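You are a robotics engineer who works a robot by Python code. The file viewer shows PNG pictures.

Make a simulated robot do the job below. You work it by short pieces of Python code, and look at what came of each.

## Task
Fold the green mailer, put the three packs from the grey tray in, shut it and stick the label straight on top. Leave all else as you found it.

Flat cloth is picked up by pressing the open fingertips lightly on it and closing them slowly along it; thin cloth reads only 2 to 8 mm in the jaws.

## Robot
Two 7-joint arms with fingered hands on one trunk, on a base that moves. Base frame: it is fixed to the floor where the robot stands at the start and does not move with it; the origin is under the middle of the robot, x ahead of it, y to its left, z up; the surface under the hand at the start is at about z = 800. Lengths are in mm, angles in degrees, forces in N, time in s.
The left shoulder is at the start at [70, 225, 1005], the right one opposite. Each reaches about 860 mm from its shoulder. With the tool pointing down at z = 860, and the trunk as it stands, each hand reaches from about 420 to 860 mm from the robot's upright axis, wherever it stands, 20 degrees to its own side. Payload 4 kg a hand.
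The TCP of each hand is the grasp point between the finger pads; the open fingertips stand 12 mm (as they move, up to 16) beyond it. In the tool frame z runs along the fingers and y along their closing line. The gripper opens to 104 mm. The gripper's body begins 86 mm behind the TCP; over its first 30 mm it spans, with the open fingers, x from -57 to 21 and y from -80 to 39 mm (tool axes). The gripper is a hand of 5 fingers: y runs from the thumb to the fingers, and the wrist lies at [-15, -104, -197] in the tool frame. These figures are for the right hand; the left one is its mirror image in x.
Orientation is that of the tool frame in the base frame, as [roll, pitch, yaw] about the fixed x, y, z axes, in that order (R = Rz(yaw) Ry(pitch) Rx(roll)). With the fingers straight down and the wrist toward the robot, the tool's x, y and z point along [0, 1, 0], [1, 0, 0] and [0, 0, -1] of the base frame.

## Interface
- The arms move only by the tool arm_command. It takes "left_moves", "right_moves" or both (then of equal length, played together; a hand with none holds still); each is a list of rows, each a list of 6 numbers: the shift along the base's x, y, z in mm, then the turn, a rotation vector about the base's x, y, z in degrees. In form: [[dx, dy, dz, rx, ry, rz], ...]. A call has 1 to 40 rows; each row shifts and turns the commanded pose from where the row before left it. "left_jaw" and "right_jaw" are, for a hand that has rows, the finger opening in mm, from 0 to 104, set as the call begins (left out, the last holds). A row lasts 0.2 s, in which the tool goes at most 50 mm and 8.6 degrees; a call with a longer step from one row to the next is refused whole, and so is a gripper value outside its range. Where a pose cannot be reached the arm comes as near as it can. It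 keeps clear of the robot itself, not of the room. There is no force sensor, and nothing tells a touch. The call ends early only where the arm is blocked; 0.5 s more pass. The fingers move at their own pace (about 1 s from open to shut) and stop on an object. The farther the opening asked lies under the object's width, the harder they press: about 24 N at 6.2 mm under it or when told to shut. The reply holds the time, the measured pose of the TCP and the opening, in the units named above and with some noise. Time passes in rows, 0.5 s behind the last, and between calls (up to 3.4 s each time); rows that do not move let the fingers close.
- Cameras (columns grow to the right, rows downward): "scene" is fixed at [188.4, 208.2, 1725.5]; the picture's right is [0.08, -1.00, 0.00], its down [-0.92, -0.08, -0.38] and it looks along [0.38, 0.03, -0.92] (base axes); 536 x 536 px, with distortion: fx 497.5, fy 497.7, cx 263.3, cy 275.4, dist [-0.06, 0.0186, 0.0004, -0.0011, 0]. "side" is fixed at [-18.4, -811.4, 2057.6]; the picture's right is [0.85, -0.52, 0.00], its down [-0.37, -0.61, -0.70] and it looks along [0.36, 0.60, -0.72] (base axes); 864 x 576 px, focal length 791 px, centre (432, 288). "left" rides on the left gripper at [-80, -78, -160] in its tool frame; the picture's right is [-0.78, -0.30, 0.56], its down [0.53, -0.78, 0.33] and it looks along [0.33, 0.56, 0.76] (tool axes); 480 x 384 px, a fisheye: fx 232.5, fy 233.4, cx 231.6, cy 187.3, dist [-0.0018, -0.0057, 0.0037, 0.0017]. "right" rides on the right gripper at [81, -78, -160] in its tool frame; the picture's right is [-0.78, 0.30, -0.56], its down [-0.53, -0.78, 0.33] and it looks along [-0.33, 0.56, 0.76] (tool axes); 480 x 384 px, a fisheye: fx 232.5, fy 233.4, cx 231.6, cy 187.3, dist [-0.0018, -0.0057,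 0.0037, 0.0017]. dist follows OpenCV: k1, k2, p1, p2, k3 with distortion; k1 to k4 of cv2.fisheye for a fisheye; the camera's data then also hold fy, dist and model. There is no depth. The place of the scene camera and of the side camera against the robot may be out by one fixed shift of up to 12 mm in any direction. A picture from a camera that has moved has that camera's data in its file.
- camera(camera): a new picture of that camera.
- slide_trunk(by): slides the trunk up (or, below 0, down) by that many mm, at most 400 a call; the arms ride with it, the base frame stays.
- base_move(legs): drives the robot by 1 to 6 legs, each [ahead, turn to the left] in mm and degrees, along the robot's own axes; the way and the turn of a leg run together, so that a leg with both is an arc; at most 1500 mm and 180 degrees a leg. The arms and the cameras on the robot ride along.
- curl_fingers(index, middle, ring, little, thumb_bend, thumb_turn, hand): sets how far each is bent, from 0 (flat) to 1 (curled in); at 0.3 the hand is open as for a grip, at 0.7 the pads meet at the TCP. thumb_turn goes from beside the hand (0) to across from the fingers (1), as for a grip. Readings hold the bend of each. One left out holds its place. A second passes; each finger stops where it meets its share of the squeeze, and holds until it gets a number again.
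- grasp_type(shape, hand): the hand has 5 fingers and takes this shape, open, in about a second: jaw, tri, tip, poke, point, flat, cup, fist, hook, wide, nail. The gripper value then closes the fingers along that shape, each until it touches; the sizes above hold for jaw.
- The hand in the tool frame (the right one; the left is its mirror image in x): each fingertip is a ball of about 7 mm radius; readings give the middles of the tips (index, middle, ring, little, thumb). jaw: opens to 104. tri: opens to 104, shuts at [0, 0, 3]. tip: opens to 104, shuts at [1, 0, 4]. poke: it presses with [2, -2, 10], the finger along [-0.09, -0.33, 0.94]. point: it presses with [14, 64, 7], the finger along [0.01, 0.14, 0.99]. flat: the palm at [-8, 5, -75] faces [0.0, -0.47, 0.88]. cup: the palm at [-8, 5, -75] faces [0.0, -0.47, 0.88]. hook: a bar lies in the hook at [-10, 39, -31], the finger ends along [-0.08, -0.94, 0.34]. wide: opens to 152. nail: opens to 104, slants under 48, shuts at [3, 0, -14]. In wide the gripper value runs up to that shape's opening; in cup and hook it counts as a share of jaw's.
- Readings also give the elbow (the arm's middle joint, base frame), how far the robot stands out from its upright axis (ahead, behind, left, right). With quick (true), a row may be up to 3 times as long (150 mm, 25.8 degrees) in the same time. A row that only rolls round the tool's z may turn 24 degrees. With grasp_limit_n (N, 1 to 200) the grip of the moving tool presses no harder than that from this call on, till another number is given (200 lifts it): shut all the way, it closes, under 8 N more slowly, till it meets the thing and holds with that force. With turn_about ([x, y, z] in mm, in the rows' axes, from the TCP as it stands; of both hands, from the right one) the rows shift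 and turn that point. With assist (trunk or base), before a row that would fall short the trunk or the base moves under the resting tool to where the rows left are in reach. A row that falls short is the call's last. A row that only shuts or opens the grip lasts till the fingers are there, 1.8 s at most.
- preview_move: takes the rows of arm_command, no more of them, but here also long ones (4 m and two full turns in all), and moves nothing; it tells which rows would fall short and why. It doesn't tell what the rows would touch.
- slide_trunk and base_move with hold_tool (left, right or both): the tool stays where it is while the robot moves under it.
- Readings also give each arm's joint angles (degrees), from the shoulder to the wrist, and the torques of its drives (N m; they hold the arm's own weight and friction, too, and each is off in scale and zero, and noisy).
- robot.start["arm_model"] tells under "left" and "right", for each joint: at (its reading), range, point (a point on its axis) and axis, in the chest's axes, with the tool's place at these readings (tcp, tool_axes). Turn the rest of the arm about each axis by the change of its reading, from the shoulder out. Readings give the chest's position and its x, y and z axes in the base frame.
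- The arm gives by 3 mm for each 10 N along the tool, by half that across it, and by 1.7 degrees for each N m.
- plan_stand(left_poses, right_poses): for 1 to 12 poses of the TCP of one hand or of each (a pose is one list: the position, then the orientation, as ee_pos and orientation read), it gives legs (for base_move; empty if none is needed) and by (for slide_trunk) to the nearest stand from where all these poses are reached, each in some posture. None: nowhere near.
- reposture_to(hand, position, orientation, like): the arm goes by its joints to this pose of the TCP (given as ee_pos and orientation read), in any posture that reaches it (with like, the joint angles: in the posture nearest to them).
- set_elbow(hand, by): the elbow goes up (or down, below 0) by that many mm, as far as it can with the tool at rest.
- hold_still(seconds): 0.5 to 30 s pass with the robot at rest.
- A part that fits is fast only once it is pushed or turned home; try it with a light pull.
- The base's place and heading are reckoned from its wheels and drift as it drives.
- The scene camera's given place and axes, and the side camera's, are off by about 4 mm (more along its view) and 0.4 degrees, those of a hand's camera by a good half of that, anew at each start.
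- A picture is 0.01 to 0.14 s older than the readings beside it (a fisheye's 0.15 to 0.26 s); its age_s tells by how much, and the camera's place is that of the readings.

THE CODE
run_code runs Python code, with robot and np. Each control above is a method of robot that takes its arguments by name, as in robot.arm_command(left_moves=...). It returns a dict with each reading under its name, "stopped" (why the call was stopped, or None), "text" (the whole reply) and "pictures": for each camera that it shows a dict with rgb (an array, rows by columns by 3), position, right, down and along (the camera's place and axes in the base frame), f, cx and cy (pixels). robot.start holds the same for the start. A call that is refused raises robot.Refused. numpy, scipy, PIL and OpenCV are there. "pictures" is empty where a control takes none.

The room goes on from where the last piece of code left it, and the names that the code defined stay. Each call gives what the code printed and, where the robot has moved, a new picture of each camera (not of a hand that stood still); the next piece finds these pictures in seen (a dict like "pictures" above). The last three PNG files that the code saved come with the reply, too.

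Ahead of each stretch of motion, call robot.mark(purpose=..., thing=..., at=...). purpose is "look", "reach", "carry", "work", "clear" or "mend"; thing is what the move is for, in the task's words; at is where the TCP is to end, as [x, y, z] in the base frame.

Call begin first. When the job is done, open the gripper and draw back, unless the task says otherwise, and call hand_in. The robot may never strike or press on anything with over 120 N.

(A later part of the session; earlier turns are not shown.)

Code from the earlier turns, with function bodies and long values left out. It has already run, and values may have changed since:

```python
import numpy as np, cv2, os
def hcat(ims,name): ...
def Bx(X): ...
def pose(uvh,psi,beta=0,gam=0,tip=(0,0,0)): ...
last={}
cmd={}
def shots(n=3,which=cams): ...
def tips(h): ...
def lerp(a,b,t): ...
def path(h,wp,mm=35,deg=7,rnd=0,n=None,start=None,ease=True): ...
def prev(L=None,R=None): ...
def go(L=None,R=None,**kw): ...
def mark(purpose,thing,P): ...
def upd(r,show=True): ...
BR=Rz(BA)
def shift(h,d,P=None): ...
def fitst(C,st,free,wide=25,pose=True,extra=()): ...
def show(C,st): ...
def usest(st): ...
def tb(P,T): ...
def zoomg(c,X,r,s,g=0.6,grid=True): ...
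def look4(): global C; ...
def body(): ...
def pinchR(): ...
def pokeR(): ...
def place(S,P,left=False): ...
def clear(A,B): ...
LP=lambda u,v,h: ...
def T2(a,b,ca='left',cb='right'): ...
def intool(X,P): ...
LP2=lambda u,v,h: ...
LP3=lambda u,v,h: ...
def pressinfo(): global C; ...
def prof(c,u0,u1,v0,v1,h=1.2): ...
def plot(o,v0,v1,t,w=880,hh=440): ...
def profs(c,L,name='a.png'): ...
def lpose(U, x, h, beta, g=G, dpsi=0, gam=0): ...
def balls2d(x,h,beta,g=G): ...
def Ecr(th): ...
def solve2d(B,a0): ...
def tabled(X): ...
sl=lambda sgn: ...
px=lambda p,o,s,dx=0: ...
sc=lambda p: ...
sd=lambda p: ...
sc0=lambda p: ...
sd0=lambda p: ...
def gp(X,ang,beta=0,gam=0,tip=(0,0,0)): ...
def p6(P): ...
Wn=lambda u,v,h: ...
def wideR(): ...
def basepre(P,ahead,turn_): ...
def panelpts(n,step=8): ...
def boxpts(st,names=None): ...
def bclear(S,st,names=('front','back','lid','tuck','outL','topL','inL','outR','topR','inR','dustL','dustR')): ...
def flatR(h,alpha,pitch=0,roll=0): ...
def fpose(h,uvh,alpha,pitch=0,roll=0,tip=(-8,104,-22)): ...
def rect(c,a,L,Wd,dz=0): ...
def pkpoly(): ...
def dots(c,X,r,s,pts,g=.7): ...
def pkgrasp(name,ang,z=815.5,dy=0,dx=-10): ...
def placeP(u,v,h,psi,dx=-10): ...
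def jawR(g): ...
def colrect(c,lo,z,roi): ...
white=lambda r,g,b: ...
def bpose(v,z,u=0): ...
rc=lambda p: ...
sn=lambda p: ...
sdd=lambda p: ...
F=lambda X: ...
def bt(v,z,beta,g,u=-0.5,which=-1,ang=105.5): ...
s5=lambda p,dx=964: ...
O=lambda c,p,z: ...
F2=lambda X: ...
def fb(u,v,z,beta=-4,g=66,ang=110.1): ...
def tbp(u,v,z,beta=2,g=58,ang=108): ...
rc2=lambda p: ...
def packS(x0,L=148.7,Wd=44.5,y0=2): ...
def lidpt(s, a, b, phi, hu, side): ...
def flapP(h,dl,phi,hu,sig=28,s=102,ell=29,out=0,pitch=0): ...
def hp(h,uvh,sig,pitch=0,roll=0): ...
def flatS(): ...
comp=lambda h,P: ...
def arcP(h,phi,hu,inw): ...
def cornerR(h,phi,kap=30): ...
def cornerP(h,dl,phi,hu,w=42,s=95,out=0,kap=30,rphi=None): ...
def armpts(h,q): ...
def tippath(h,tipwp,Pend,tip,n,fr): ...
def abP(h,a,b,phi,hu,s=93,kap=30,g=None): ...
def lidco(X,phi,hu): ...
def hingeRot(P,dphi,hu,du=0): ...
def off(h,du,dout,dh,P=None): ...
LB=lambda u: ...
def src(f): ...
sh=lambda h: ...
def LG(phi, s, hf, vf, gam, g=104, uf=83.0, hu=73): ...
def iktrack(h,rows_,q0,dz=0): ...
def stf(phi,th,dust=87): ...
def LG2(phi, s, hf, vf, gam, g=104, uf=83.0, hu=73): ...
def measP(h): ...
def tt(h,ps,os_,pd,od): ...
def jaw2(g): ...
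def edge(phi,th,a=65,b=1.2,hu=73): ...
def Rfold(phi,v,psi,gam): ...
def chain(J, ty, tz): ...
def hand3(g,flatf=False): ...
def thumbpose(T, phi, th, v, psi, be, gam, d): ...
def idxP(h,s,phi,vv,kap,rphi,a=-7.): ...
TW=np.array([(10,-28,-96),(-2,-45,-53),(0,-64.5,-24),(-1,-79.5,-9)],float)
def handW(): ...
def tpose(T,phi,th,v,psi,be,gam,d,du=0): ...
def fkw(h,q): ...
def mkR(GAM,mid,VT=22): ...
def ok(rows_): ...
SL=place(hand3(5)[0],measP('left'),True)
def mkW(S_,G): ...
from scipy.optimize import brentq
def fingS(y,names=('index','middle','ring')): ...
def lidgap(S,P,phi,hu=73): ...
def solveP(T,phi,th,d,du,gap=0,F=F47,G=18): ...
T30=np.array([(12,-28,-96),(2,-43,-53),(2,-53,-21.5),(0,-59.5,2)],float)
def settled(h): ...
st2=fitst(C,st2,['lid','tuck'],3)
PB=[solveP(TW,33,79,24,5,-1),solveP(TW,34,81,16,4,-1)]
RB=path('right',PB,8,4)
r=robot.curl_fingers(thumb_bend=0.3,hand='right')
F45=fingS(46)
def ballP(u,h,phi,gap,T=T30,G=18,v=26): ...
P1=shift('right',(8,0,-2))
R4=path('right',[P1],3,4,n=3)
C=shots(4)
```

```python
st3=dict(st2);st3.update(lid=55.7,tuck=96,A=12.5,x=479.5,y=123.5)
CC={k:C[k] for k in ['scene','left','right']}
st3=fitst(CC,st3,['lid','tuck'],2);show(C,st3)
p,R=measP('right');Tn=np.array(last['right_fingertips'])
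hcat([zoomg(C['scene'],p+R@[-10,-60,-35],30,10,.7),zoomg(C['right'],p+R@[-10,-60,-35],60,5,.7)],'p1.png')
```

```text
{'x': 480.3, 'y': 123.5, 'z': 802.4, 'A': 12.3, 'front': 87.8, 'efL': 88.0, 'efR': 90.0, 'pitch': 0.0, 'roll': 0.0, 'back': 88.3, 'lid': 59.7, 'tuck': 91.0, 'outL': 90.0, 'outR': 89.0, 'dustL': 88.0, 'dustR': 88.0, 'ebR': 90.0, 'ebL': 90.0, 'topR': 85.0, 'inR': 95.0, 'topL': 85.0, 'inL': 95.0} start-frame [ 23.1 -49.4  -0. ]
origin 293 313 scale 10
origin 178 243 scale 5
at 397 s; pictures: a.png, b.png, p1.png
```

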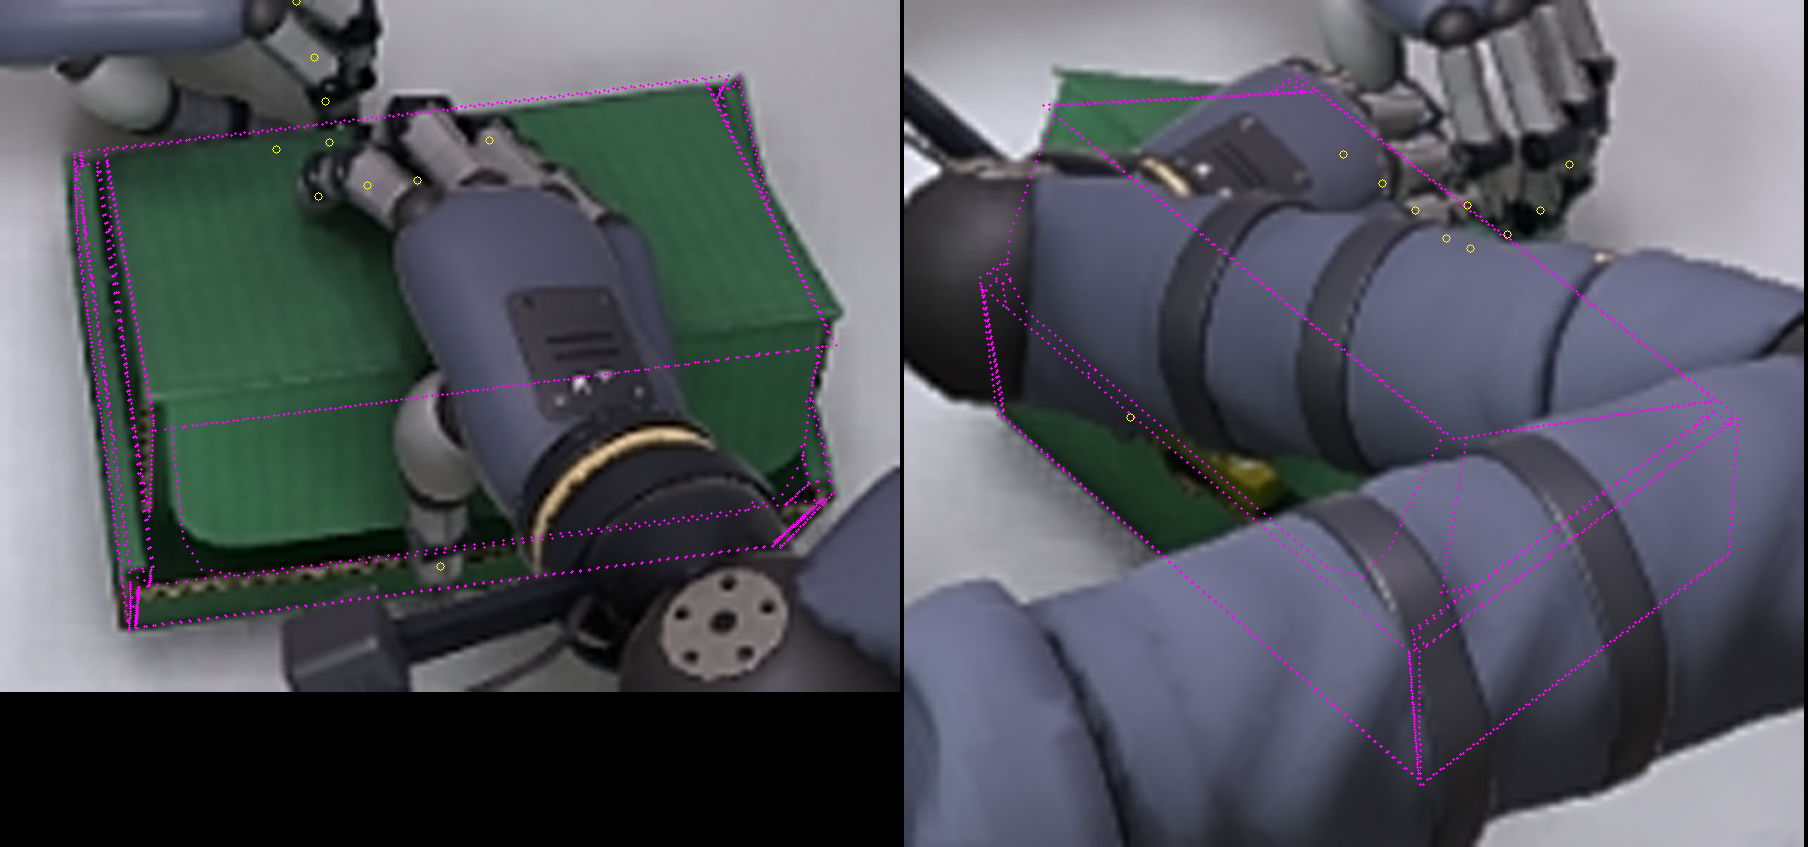

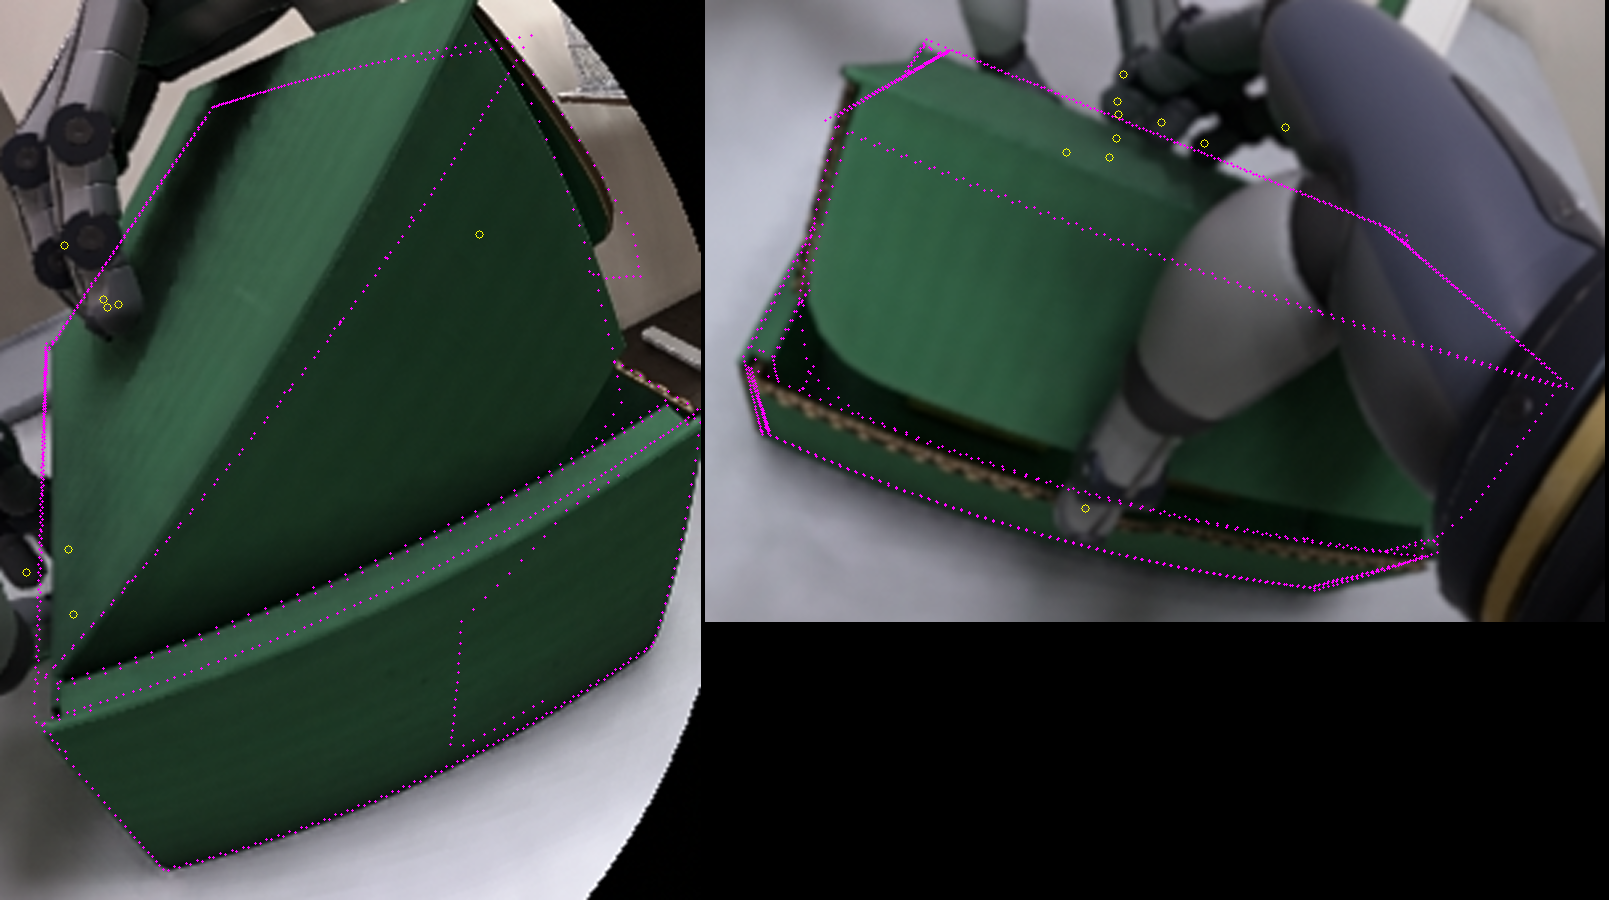

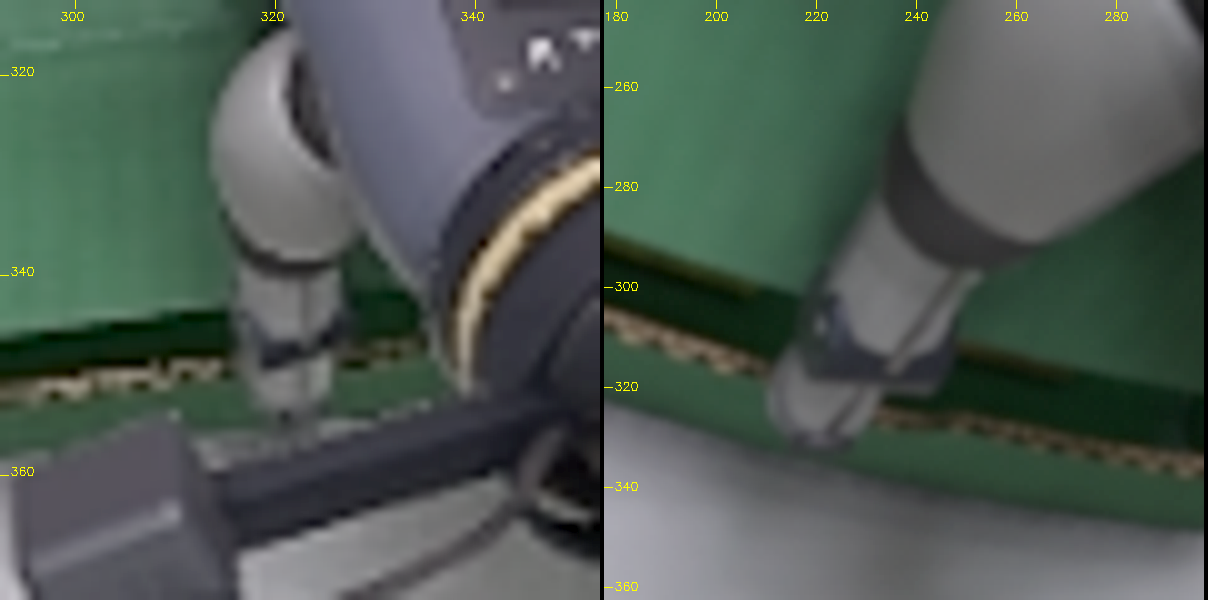

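```python
st3.update(lid=54.7,tuck=96);ST=st3;usest(ST)
Tb=np.array([-18.8,-73,-7.8])
print(tb(cmd['right'],[Tb]),[np.round(Bx(x)) for x in tips('right')],[np.round(Bx(x)) for x in tips('left')])
b0=tb(cmd['right'],[Tb])[0]
P2=pose((-66,b0[1]+4,83),0,24,18,Tb)
R5=path('right',[P2],6,3)
print(len(R5),tb(P2,[(0,46,4),(0,20,4),(0,7,4),(-27,7,0)]))
r=prev(None,R5)
if 'short' not in r['text']:
    mark('work','tuck flap brought over the inside of the front wall',R5)
    go(R=R5,grasp_limit_n=200)
    print(last['right_fingertips'],last['right_bend']);print([np.round(Bx(x)) for x in tips('right')])
    C=shots(4);st3=dict(ST);st3.update(lid=53.5,tuck=111);show(C,st3)
```

```text
[[-81.  15.  86.]] [array([ 32.,  39., 113.]), array([ 35.,  23., 110.]), array([ 35.,   7., 108.]), array([ 39., -15., 124.]), array([-83.,  17.,  86.])] [array([76., 24., 46.]), array([93., 22., 43.]), array([110.,  24.,  42.]), array([128.,  28.,  50.]), array([80., 41., 35.])]
4 [[ 45.  41. 126.]
 [ 21.  41. 116.]
 [  9.  41. 111.]
 [ 11.  14. 106.]]
PREVIEW: every row is in reach
right fingertips at the last pose, as now bent (base frame): [[512.0, 179.0, 930.0], [519.0, 164.0, 926.0], [524.0, 148.0, 925.0], [532.0, 128.0, 941.0], [412.0, 129.0, 886.0]]
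t 398.3 stopped None
  left box [80.9 32.2 42.3] err(box) [-0.6  1.2 -2.1] [ 0.2 -0.   0.2] gap 7.3 q [ 47.  30. -52.  66. -58.  69. 106.]
  right box [  0.9  39.3 110.5] err(box) [-0.4  0.  -0.7] [-0.   0.4 -0.2] gap 105.9 q [  85.   13. -116.  122.    8.  -85.  128.]
[[5.6, 44.0, 4.8], [-11.2, 46.4, 4.1], [-27.1, 47.1, 0.8], [-43.2, 56.3, -19.2], [-19.6, -72.7, -8.3]] [0.41, 0.4, 0.4, 0.3, 0.02, 1.0]
[array([ 42.,  46., 126.]), array([ 46.,  30., 122.]), array([ 48.,  14., 121.]), array([ 50.,  -8., 138.]), array([-66.,  18.,  83.])]
at 398 s; pictures: scene, right, side, a.png, b.png
```

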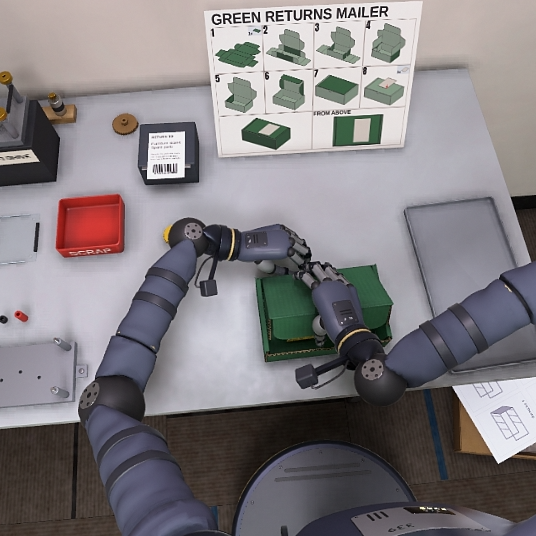

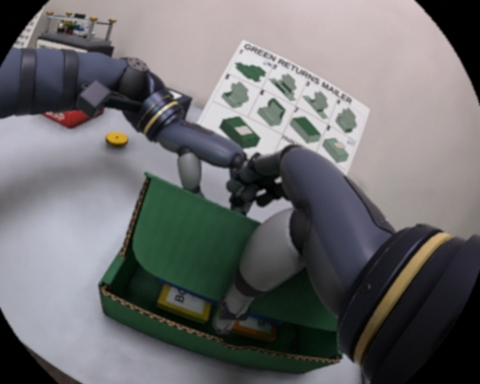

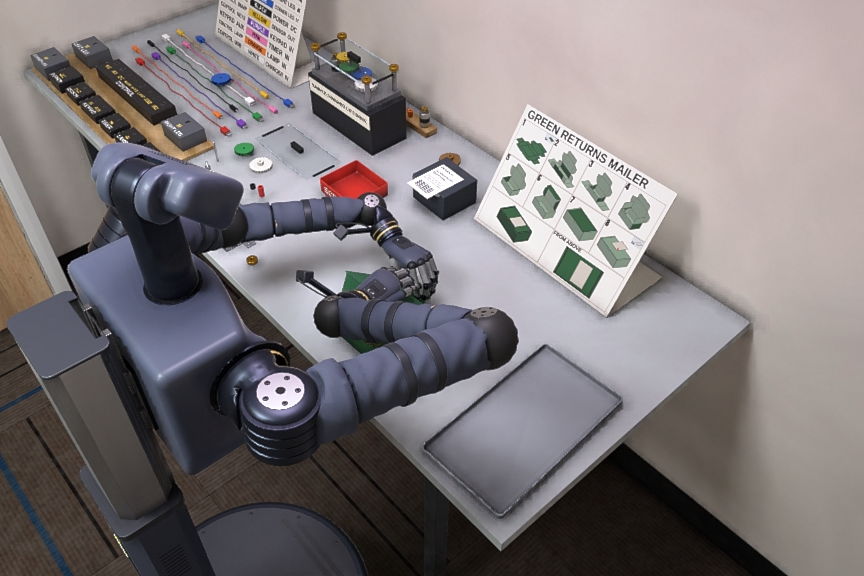

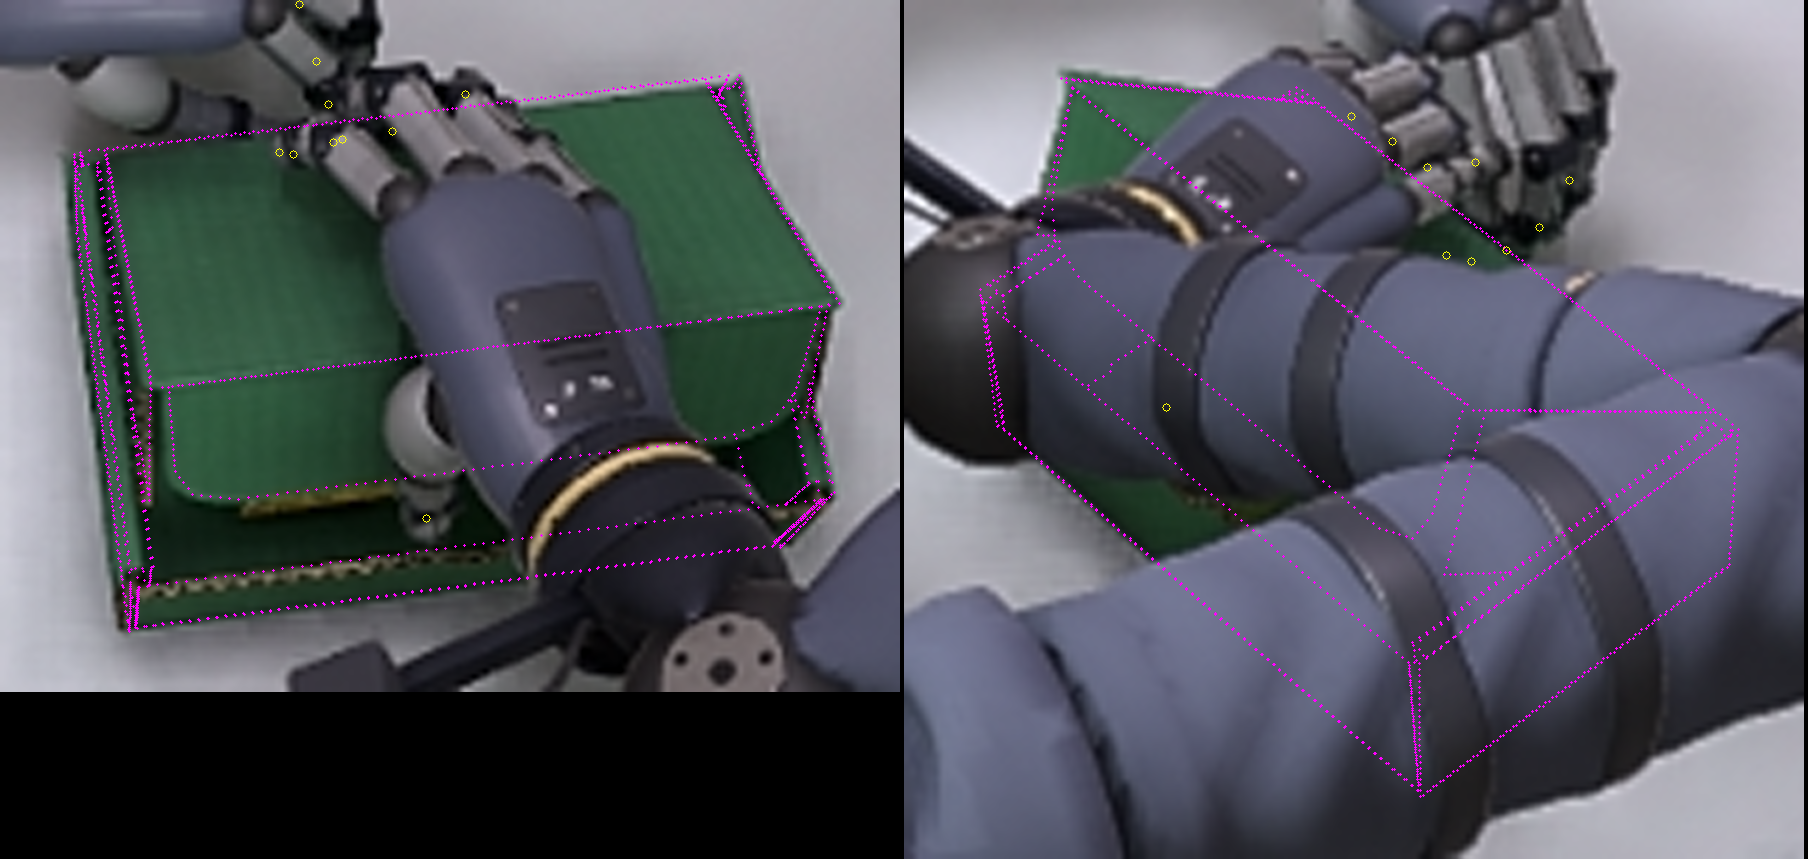

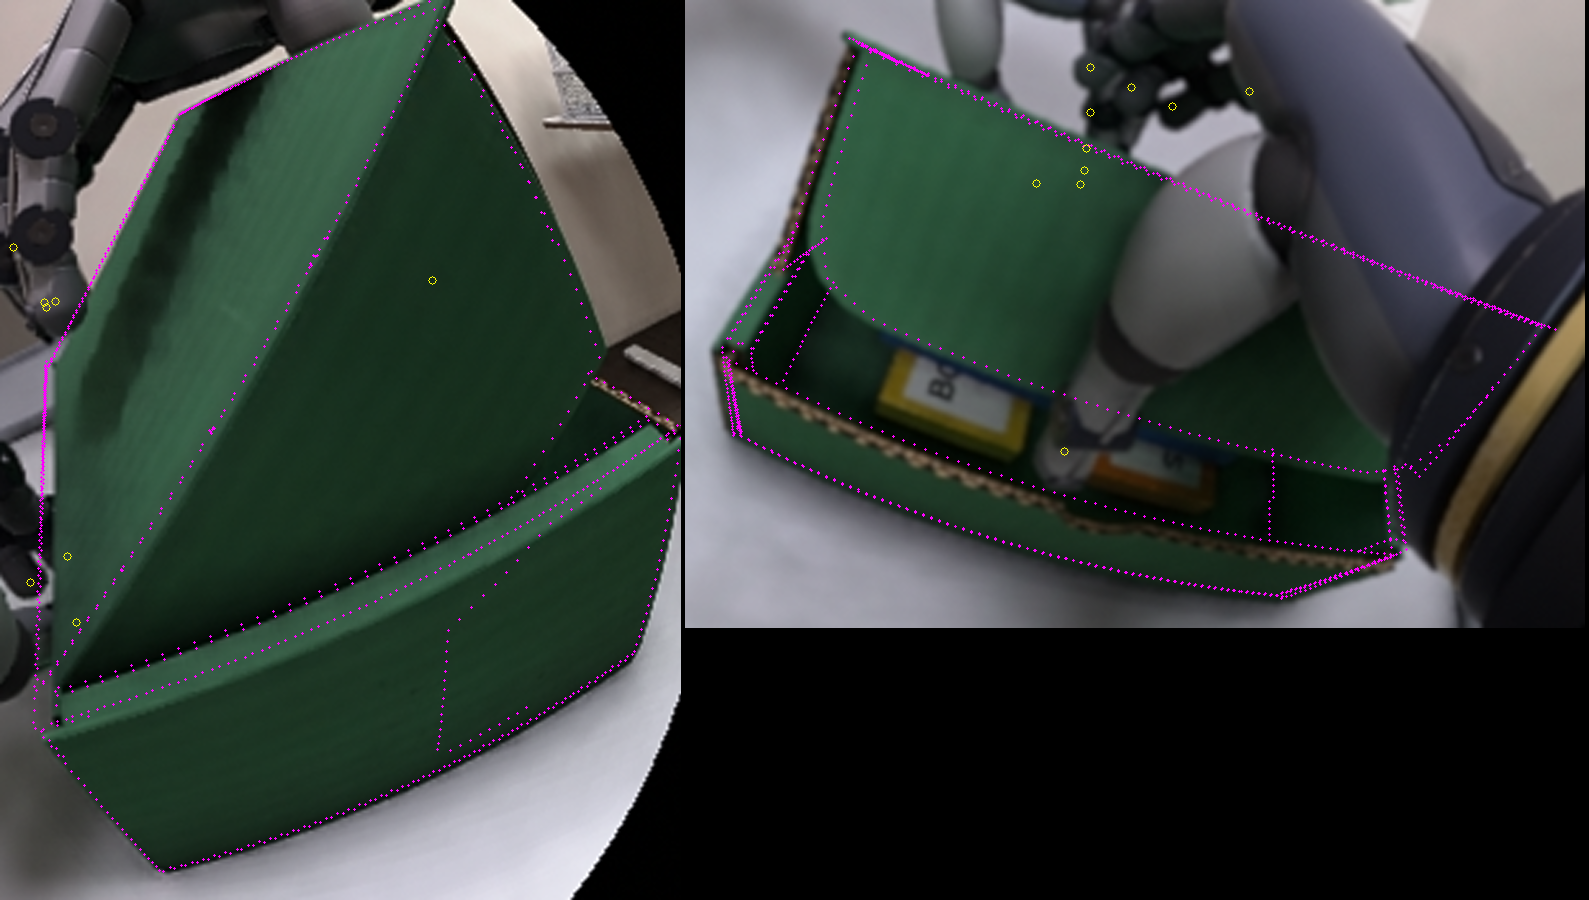

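```python
mark('work','press the lid so the tuck enters behind the front wall',[cmd['right']])
r=robot.curl_fingers(index=0.72,middle=0.72,ring=0.72,little=0.5,hand='right');upd(r)
print(last['right_fingertips'],last['right_bend']);print([np.round(Bx(x)) for x in tips('right')])
C=shots(4);st3=dict(ST);st3.update(lid=62,tuck=108);show(C,st3)
```

```text
t 399.5 stopped None
  left box [81.1 32.  42.8] err(box) [-0.4  1.1 -1.6] [0.2 0.1 0.1] gap 6.2 q [ 46.  30. -52.  66. -58.  69. 106.]
  right box [  2.3  38.4 112.4] err(box) [ 0.9 -0.9  1.2] [ 0.1 -0.2 -0.3] gap 76.7 q [  86.   13. -116.  122.    8.  -86.  128.]
[[7.1, 15.7, 4.8], [-10.9, 18.8, 4.7], [-29.5, 19.9, 0.3], [-44.1, 39.4, -11.9], [-24.0, -70.1, -8.3]] [0.63, 0.6, 0.6, 0.46, 0.03, 1.0]
[array([ 18.,  47., 117.]), array([ 23.,  29., 113.]), array([ 24.,  10., 112.]), array([ 39.,  -7., 126.]), array([-62.,  13.,  84.])]
at 400 s; pictures: scene, right, side, a.png, b.png
```

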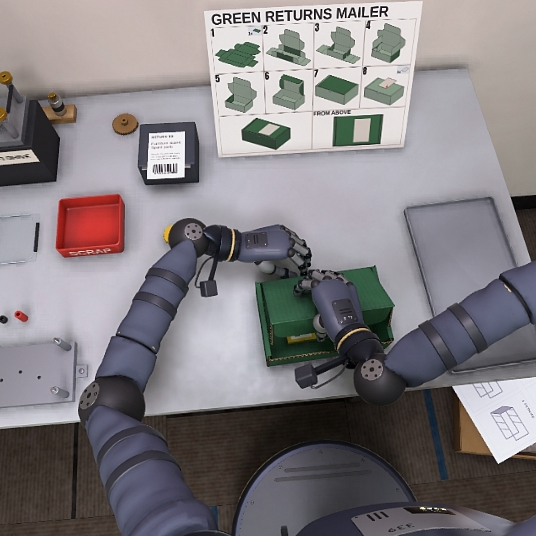

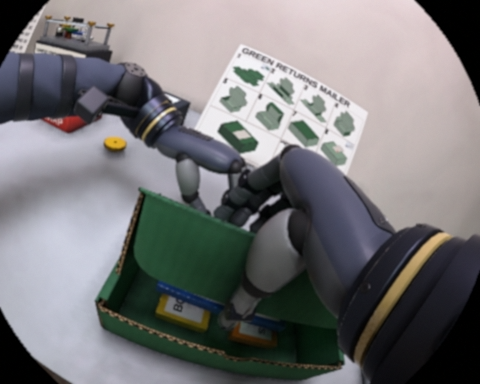

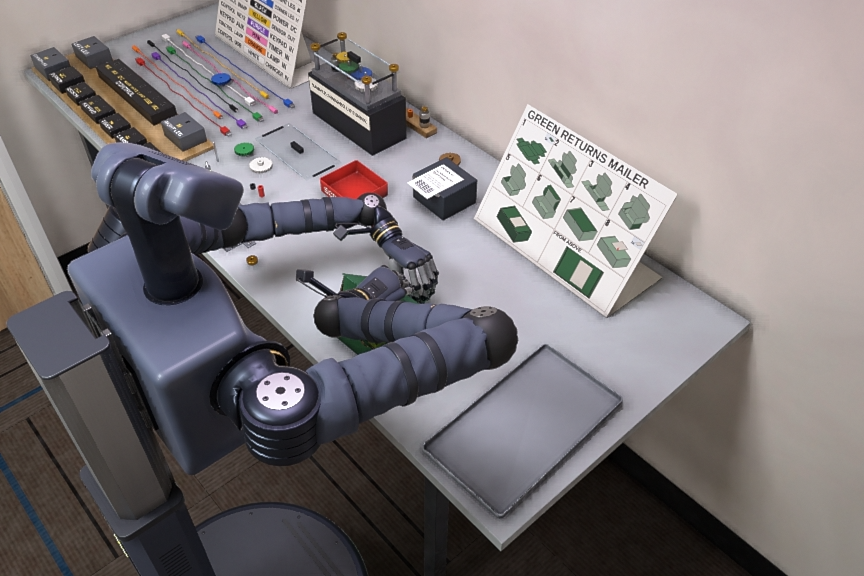

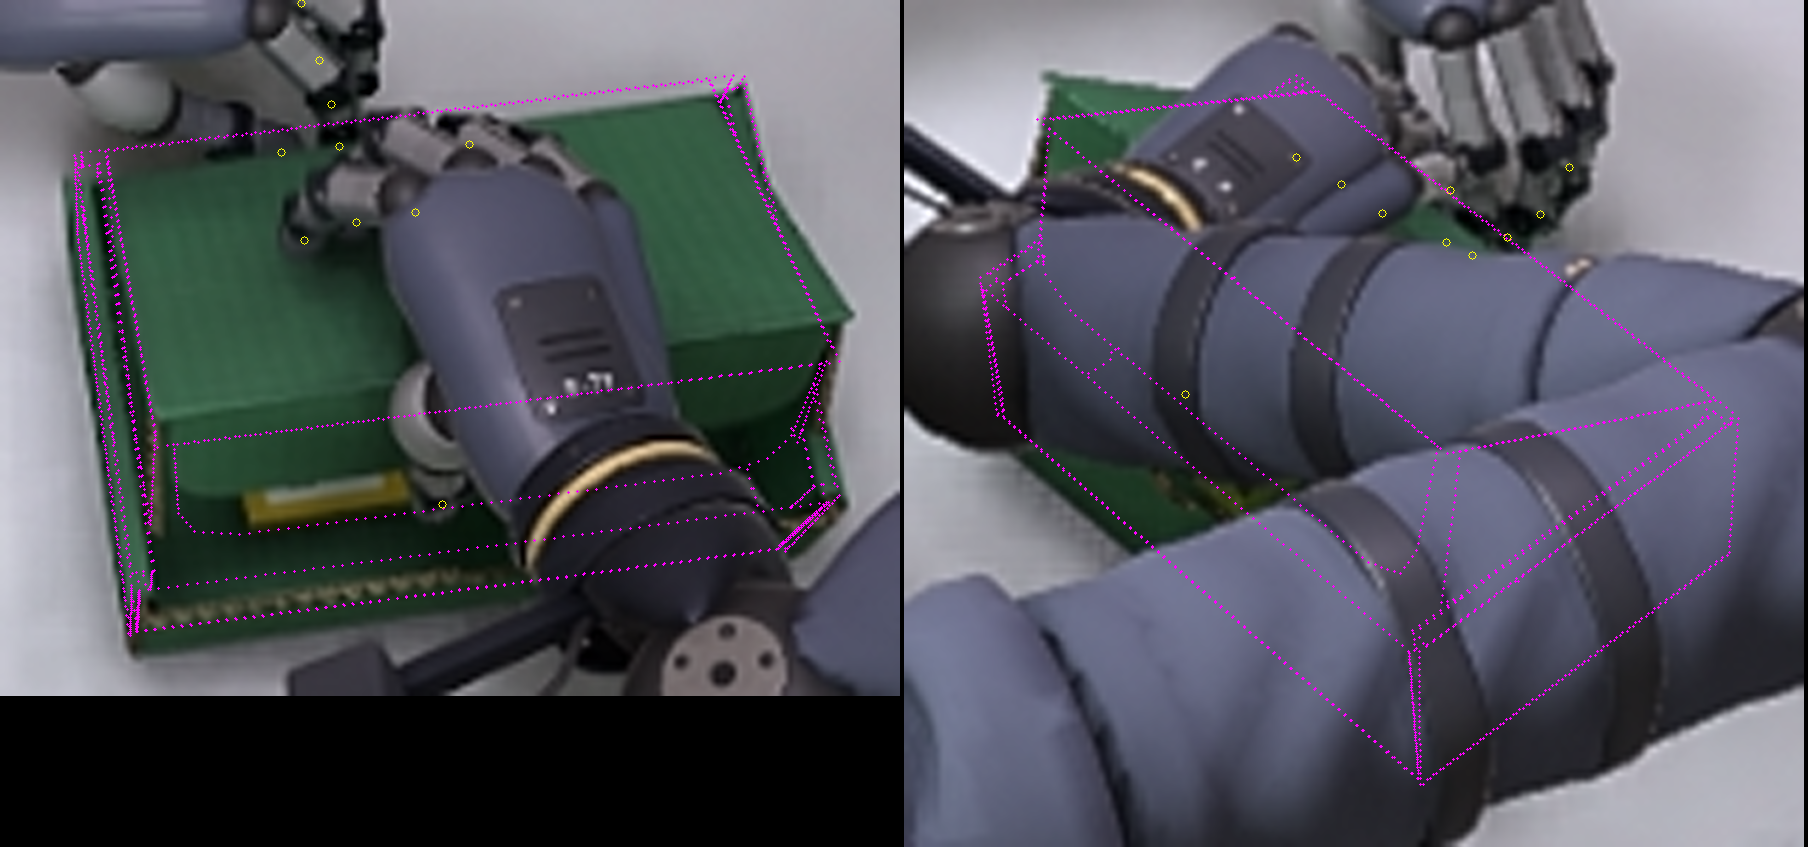

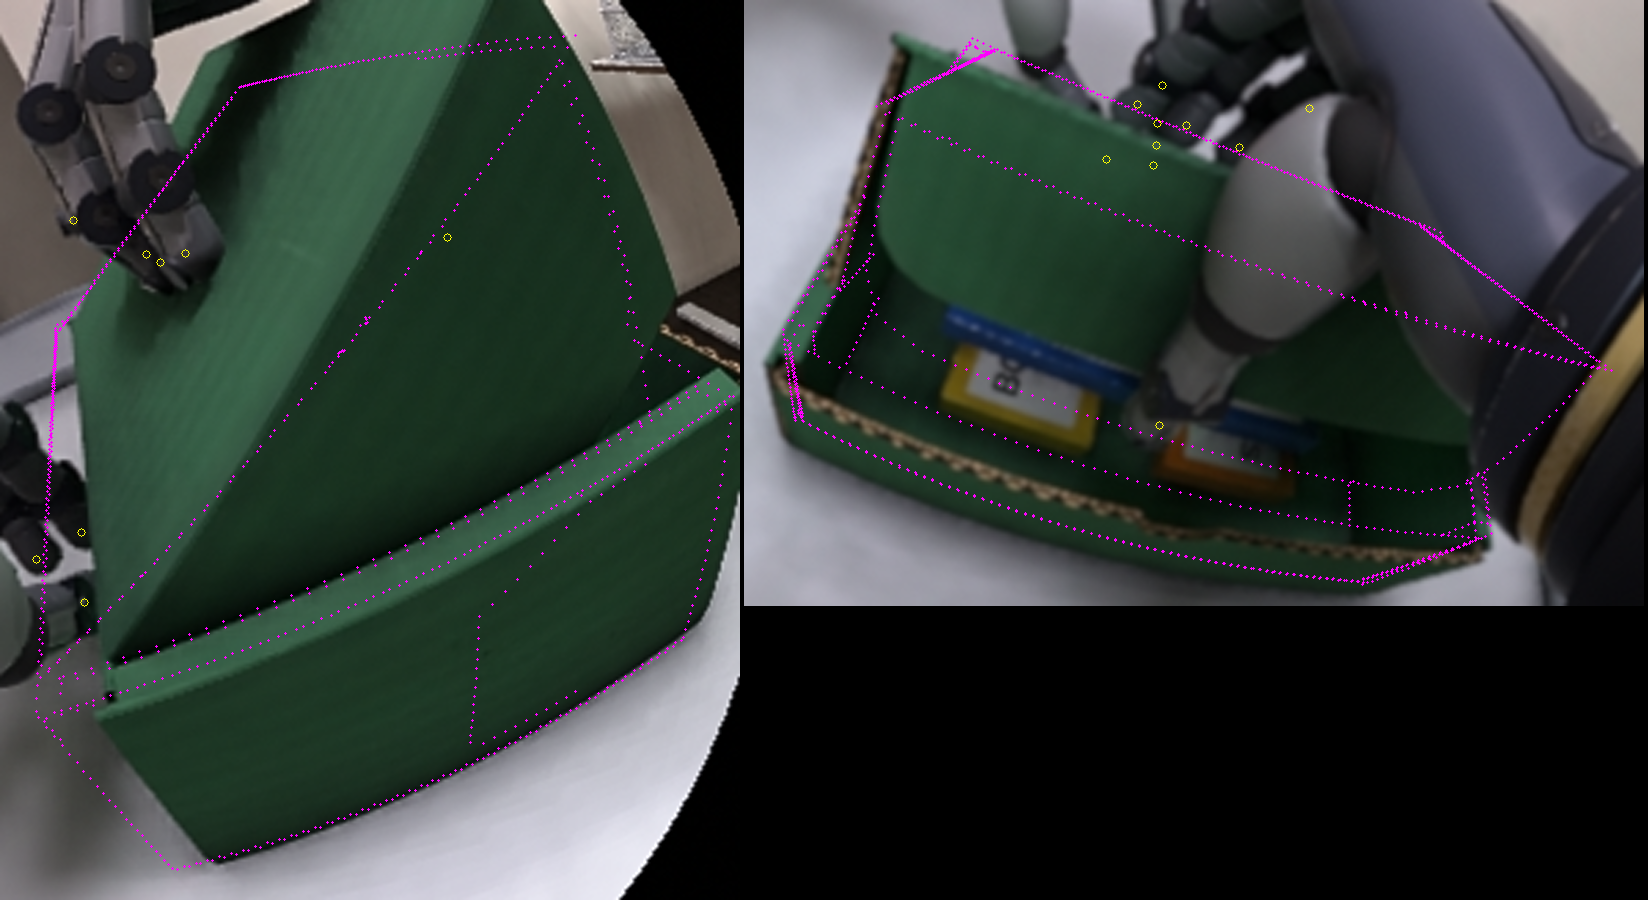

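```python
C=shots(8)
st3=dict(ST);d=BR@np.array([-10,-2,0]);st3.update(lid=53.5,tuck=124,x=ST['x']+d[0],y=ST['y']+d[1],A=ST['A']+1)
CC={k:C[k] for k in ['scene','left','right']}
st3=fitst(CC,st3,[],2);st3=fitst(CC,st3,['tuck'],6,pose=False);show(C,st3)
p,R=measP('right')
hcat([zoomg(C['scene'],p+R@[-15,-60,-35],26,12,.55),zoomg(C['right'],p+R@[-15,-60,-30],45,7,.55)],'p1.png')
print({k:C[k].get('age_s') for k in C})
```

```text
{'x': 473.4, 'y': 122.3, 'z': 802.4, 'A': 14.1, 'front': 87.8, 'efL': 88.0, 'efR': 90.0, 'pitch': 0.0, 'roll': 0.0, 'back': 88.3, 'lid': 53.5, 'tuck': 124.0, 'outL': 90.0, 'outR': 89.0, 'dustL': 88.0, 'dustR': 88.0, 'ebR': 90.0, 'ebL': 90.0, 'topR': 85.0, 'inR': 95.0, 'topL': 85.0, 'inL': 95.0} start-frame [ 16.1 -48.7  -0. ]
{'x': 473.4, 'y': 122.3, 'z': 802.4, 'A': 14.1, 'front': 87.8, 'efL': 88.0, 'efR': 90.0, 'pitch': 0.0, 'roll': 0.0, 'back': 88.3, 'lid': 53.5, 'tuck': 122.0, 'outL': 90.0, 'outR': 89.0, 'dustL': 88.0, 'dustR': 88.0, 'ebR': 90.0, 'ebL': 90.0, 'topR': 85.0, 'inR': 95.0, 'topL': 85.0, 'inL': 95.0} start-frame [ 16.1 -48.7  -0. ]
origin 297 309 scale 12
origin 197 262 scale 7
{'scene': 0.1, 'side': 0.108, 'left': 0.193, 'right': 0.174}
at 400 s; pictures: a.png, b.png, p1.png
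```

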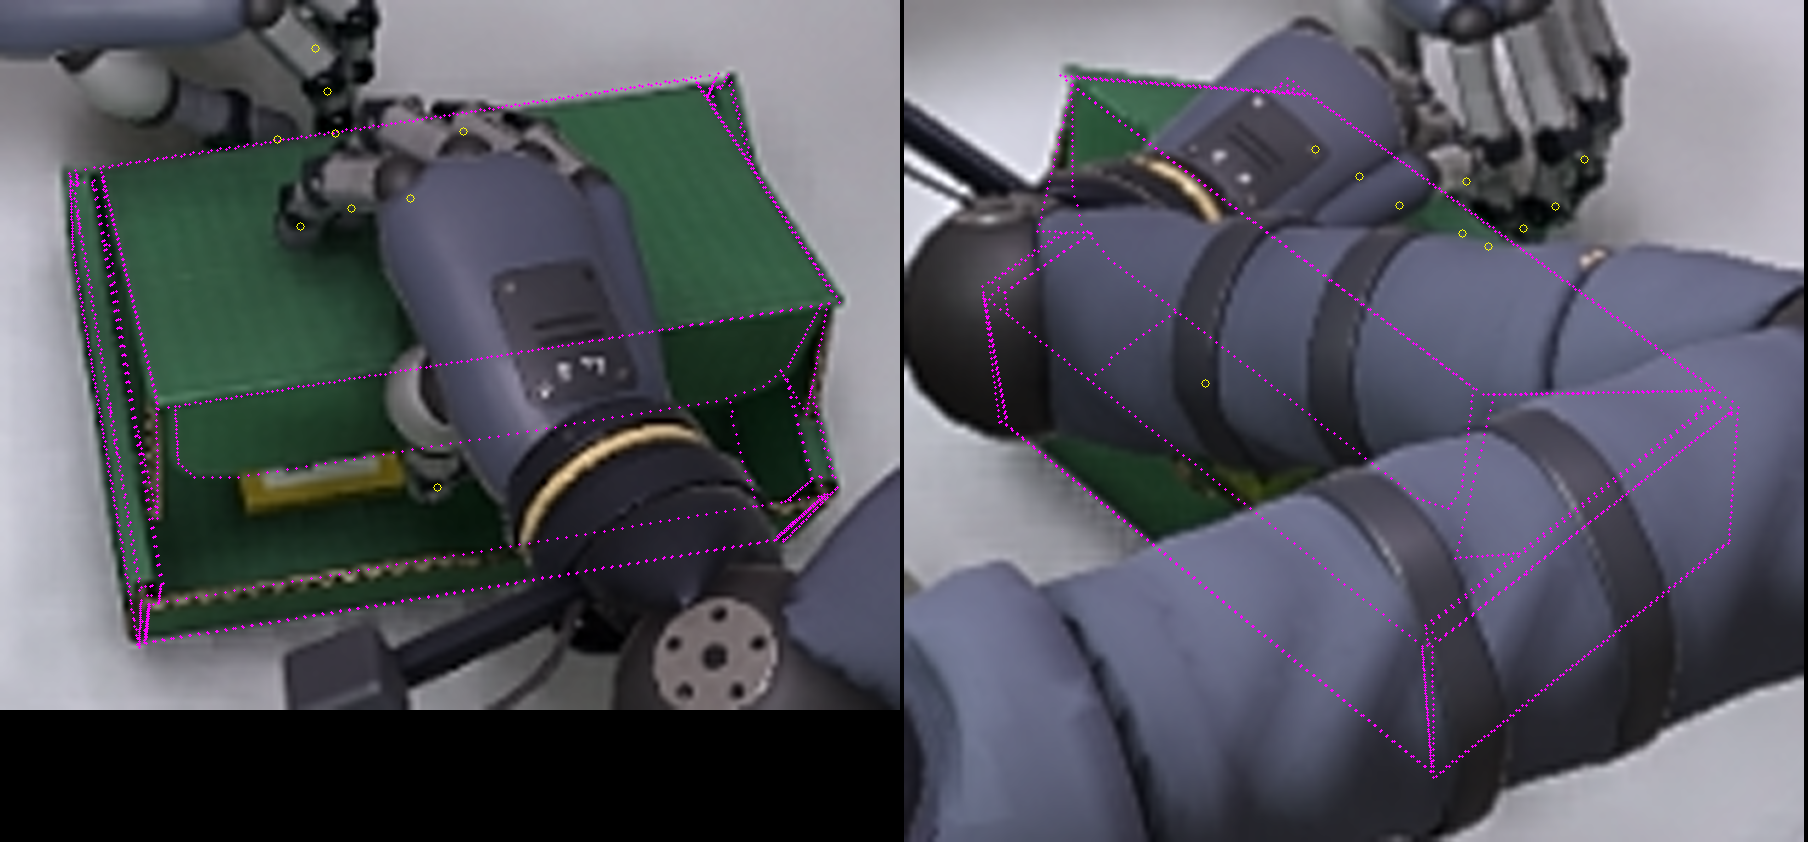

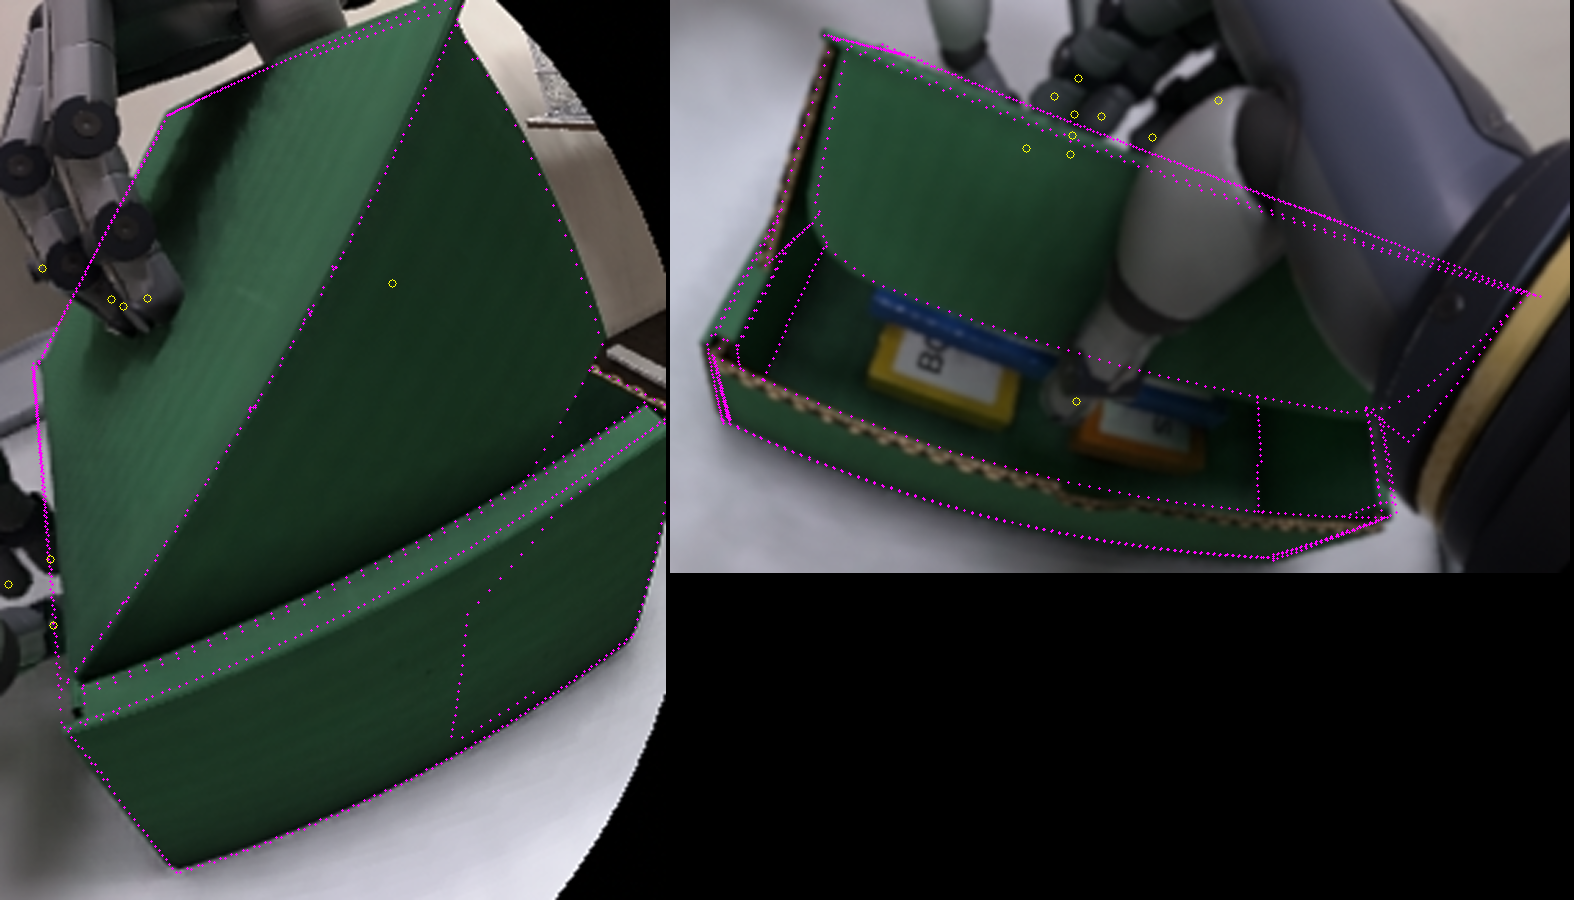

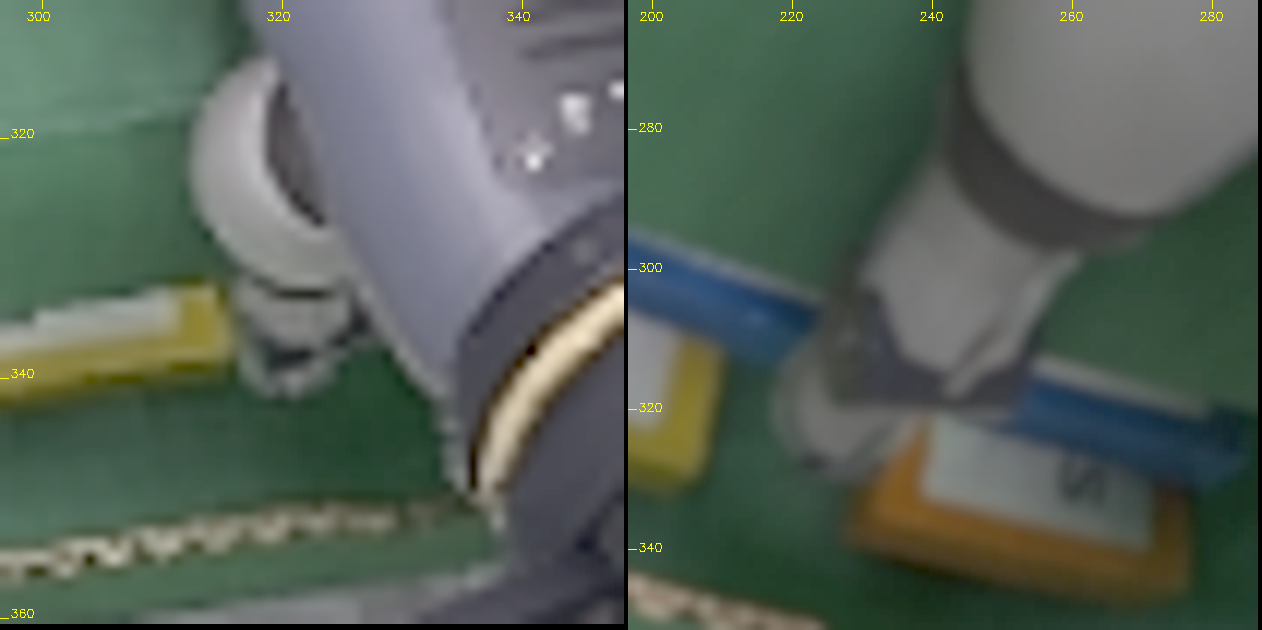

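```python
T85=np.array([(12,-28,-96),(3,-42,-53),(3.5,-48.5,-20.5),(0,-50,3)],float)
F50=fingS(50)
def ballP(u,h,phi,gap,v=20,T=T85,F=F50,G=18):
    f=lambda be:lidgap(F,pose((u,v,h),0,be,G,T[3]),phi,72)[0]-gap
    be=brentq(f,-10,55);P=pose((u,v,h),0,be,G,T[3])
    print('ball',u,h,'phi',phi,'beta',round(be,1),'s',round(lidgap(F,P,phi,72)[1]),'thumb',tb(P,T)[:,[0,2]].tolist(),'crease',edge(phi,100,0,hu=72).round(),'left',round(clear(place(F,P),SL)))
    return P
P3_=ballP(-64,88,38,2)
for a in [(-65,85,33,-3),(-66,82,27,-3),(-67,81,22,-3)]: ballP(*a)
R6=[lerp(cmd['right'],P3_,t) for t in (.5,.85,1)]
r=prev(None,R6)
if 'short' not in r['text']:
    mark('work','tuck flap held in with the thumb tip',R6)
    go(R=R6,right_jaw=85)
    print(last['right_fingertips'],last['right_bend']);print([np.round(Bx(x)) for x in tips('right')])
    C=shots(4);st3=dict(ST);st3.update(lid=54,tuck=112,A=13);CC={k:C[k] for k in ['scene','left','right']}
    st3=fitst(CC,st3,[],2);st3=fitst(CC,st3,['tuck'],12,pose=False);show(C,st3)
```

```text
ball -64 88 phi 38 beta 19.4 s 59 thumb [[-76.0, 188.0], [-74.0, 142.0], [-70.0, 111.0], [-64.0, 88.0]] crease [-39. 157.] left 41
ball -65 85 phi 33 beta 13.5 s 50 thumb [[-66.0, 185.0], [-70.0, 140.0], [-69.0, 108.0], [-65.0, 85.0]] crease [-46. 147.] left 35
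ball -66 82 phi 27 beta 12.0 s 47 thumb [[-65.0, 182.0], [-69.0, 137.0], [-69.0, 105.0], [-66.0, 82.0]] crease [-53. 135.] left 32
ball -67 81 phi 22 beta 10.2 s 45 thumb [[-63.0, 181.0], [-69.0, 136.0], [-70.0, 104.0], [-67.0, 81.0]] crease [-59. 124.] left 31
PREVIEW: every row is in reach
right fingertips at the last pose, as now bent (base frame): [[468.0, 149.0, 912.0], [478.0, 133.0, 907.0], [482.0, 116.0, 908.0], [502.0, 103.0, 920.0], [400.0, 100.0, 887.0]]
t 401.6 stopped None
  left box [81.7 32.3 43.1] err(box) [ 0.2  1.4 -1.3] [ 0.2 -0.   0.2] gap 6.4 q [ 46.  30. -52.  65. -58.  69. 106.]
  right box [-17.7  20.6 107. ] err(box) [ 0.1  1.6 -0.3] [-0.1  0.2  0.1] gap 94.1 q [  86.   17. -116.  127.   11.  -84.  128.]
[[5.8, 50.0, 3.9], [-10.5, 49.1, 3.8], [-27.9, 50.3, 0.3], [-43.0, 49.9, -14.4], [-2.3, -78.8, -12.3]] [0.37, 0.37, 0.37, 0.38, 0.0, 0.84]
[array([ 30.,  27., 122.]), array([ 31.,  12., 117.]), array([ 33.,  -6., 115.]), array([ 29., -25., 124.]), array([-96.,  15.,  91.])]
{'x': 478.9, 'y': 113.4, 'z': 802.4, 'A': 10.4, 'front': 87.8, 'efL': 88.0, 'efR': 90.0, 'pitch': 0.0, 'roll': 0.0, 'back': 88.3, 'lid': 54.0, 'tuck': 112.0, 'outL': 90.0, 'outR': 89.0, 'dustL': 88.0, 'dustR': 88.0, 'ebR': 90.0, 'ebL': 90.0, 'topR': 85.0, 'inR': 95.0, 'topL': 85.0, 'inL': 95.0} start-frame [ 19.  -58.7  -0. ]
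{'x': 478.9, 'y': 113.4, 'z': 802.4, 'A': 10.4, 'front': 87.8, 'efL': 88.0, 'efR': 90.0, 'pitch': 0.0, 'roll': 0.0, 'back': 88.3, 'lid': 54.0, 'tuck': 95.5, 'outL': 90.0, 'outR': 89.0, 'dustL': 88.0, 'dustR': 88.0, 'ebR': 90.0, 'ebL': 90.0, 'topR': 85.0, 'inR': 95.0, 'topL': 85.0, 'inL': 95.0} start-frame [ 19.  -58.7  -0. ]
at 403 s; pictures: scene, right, side, a.png, b.png
```

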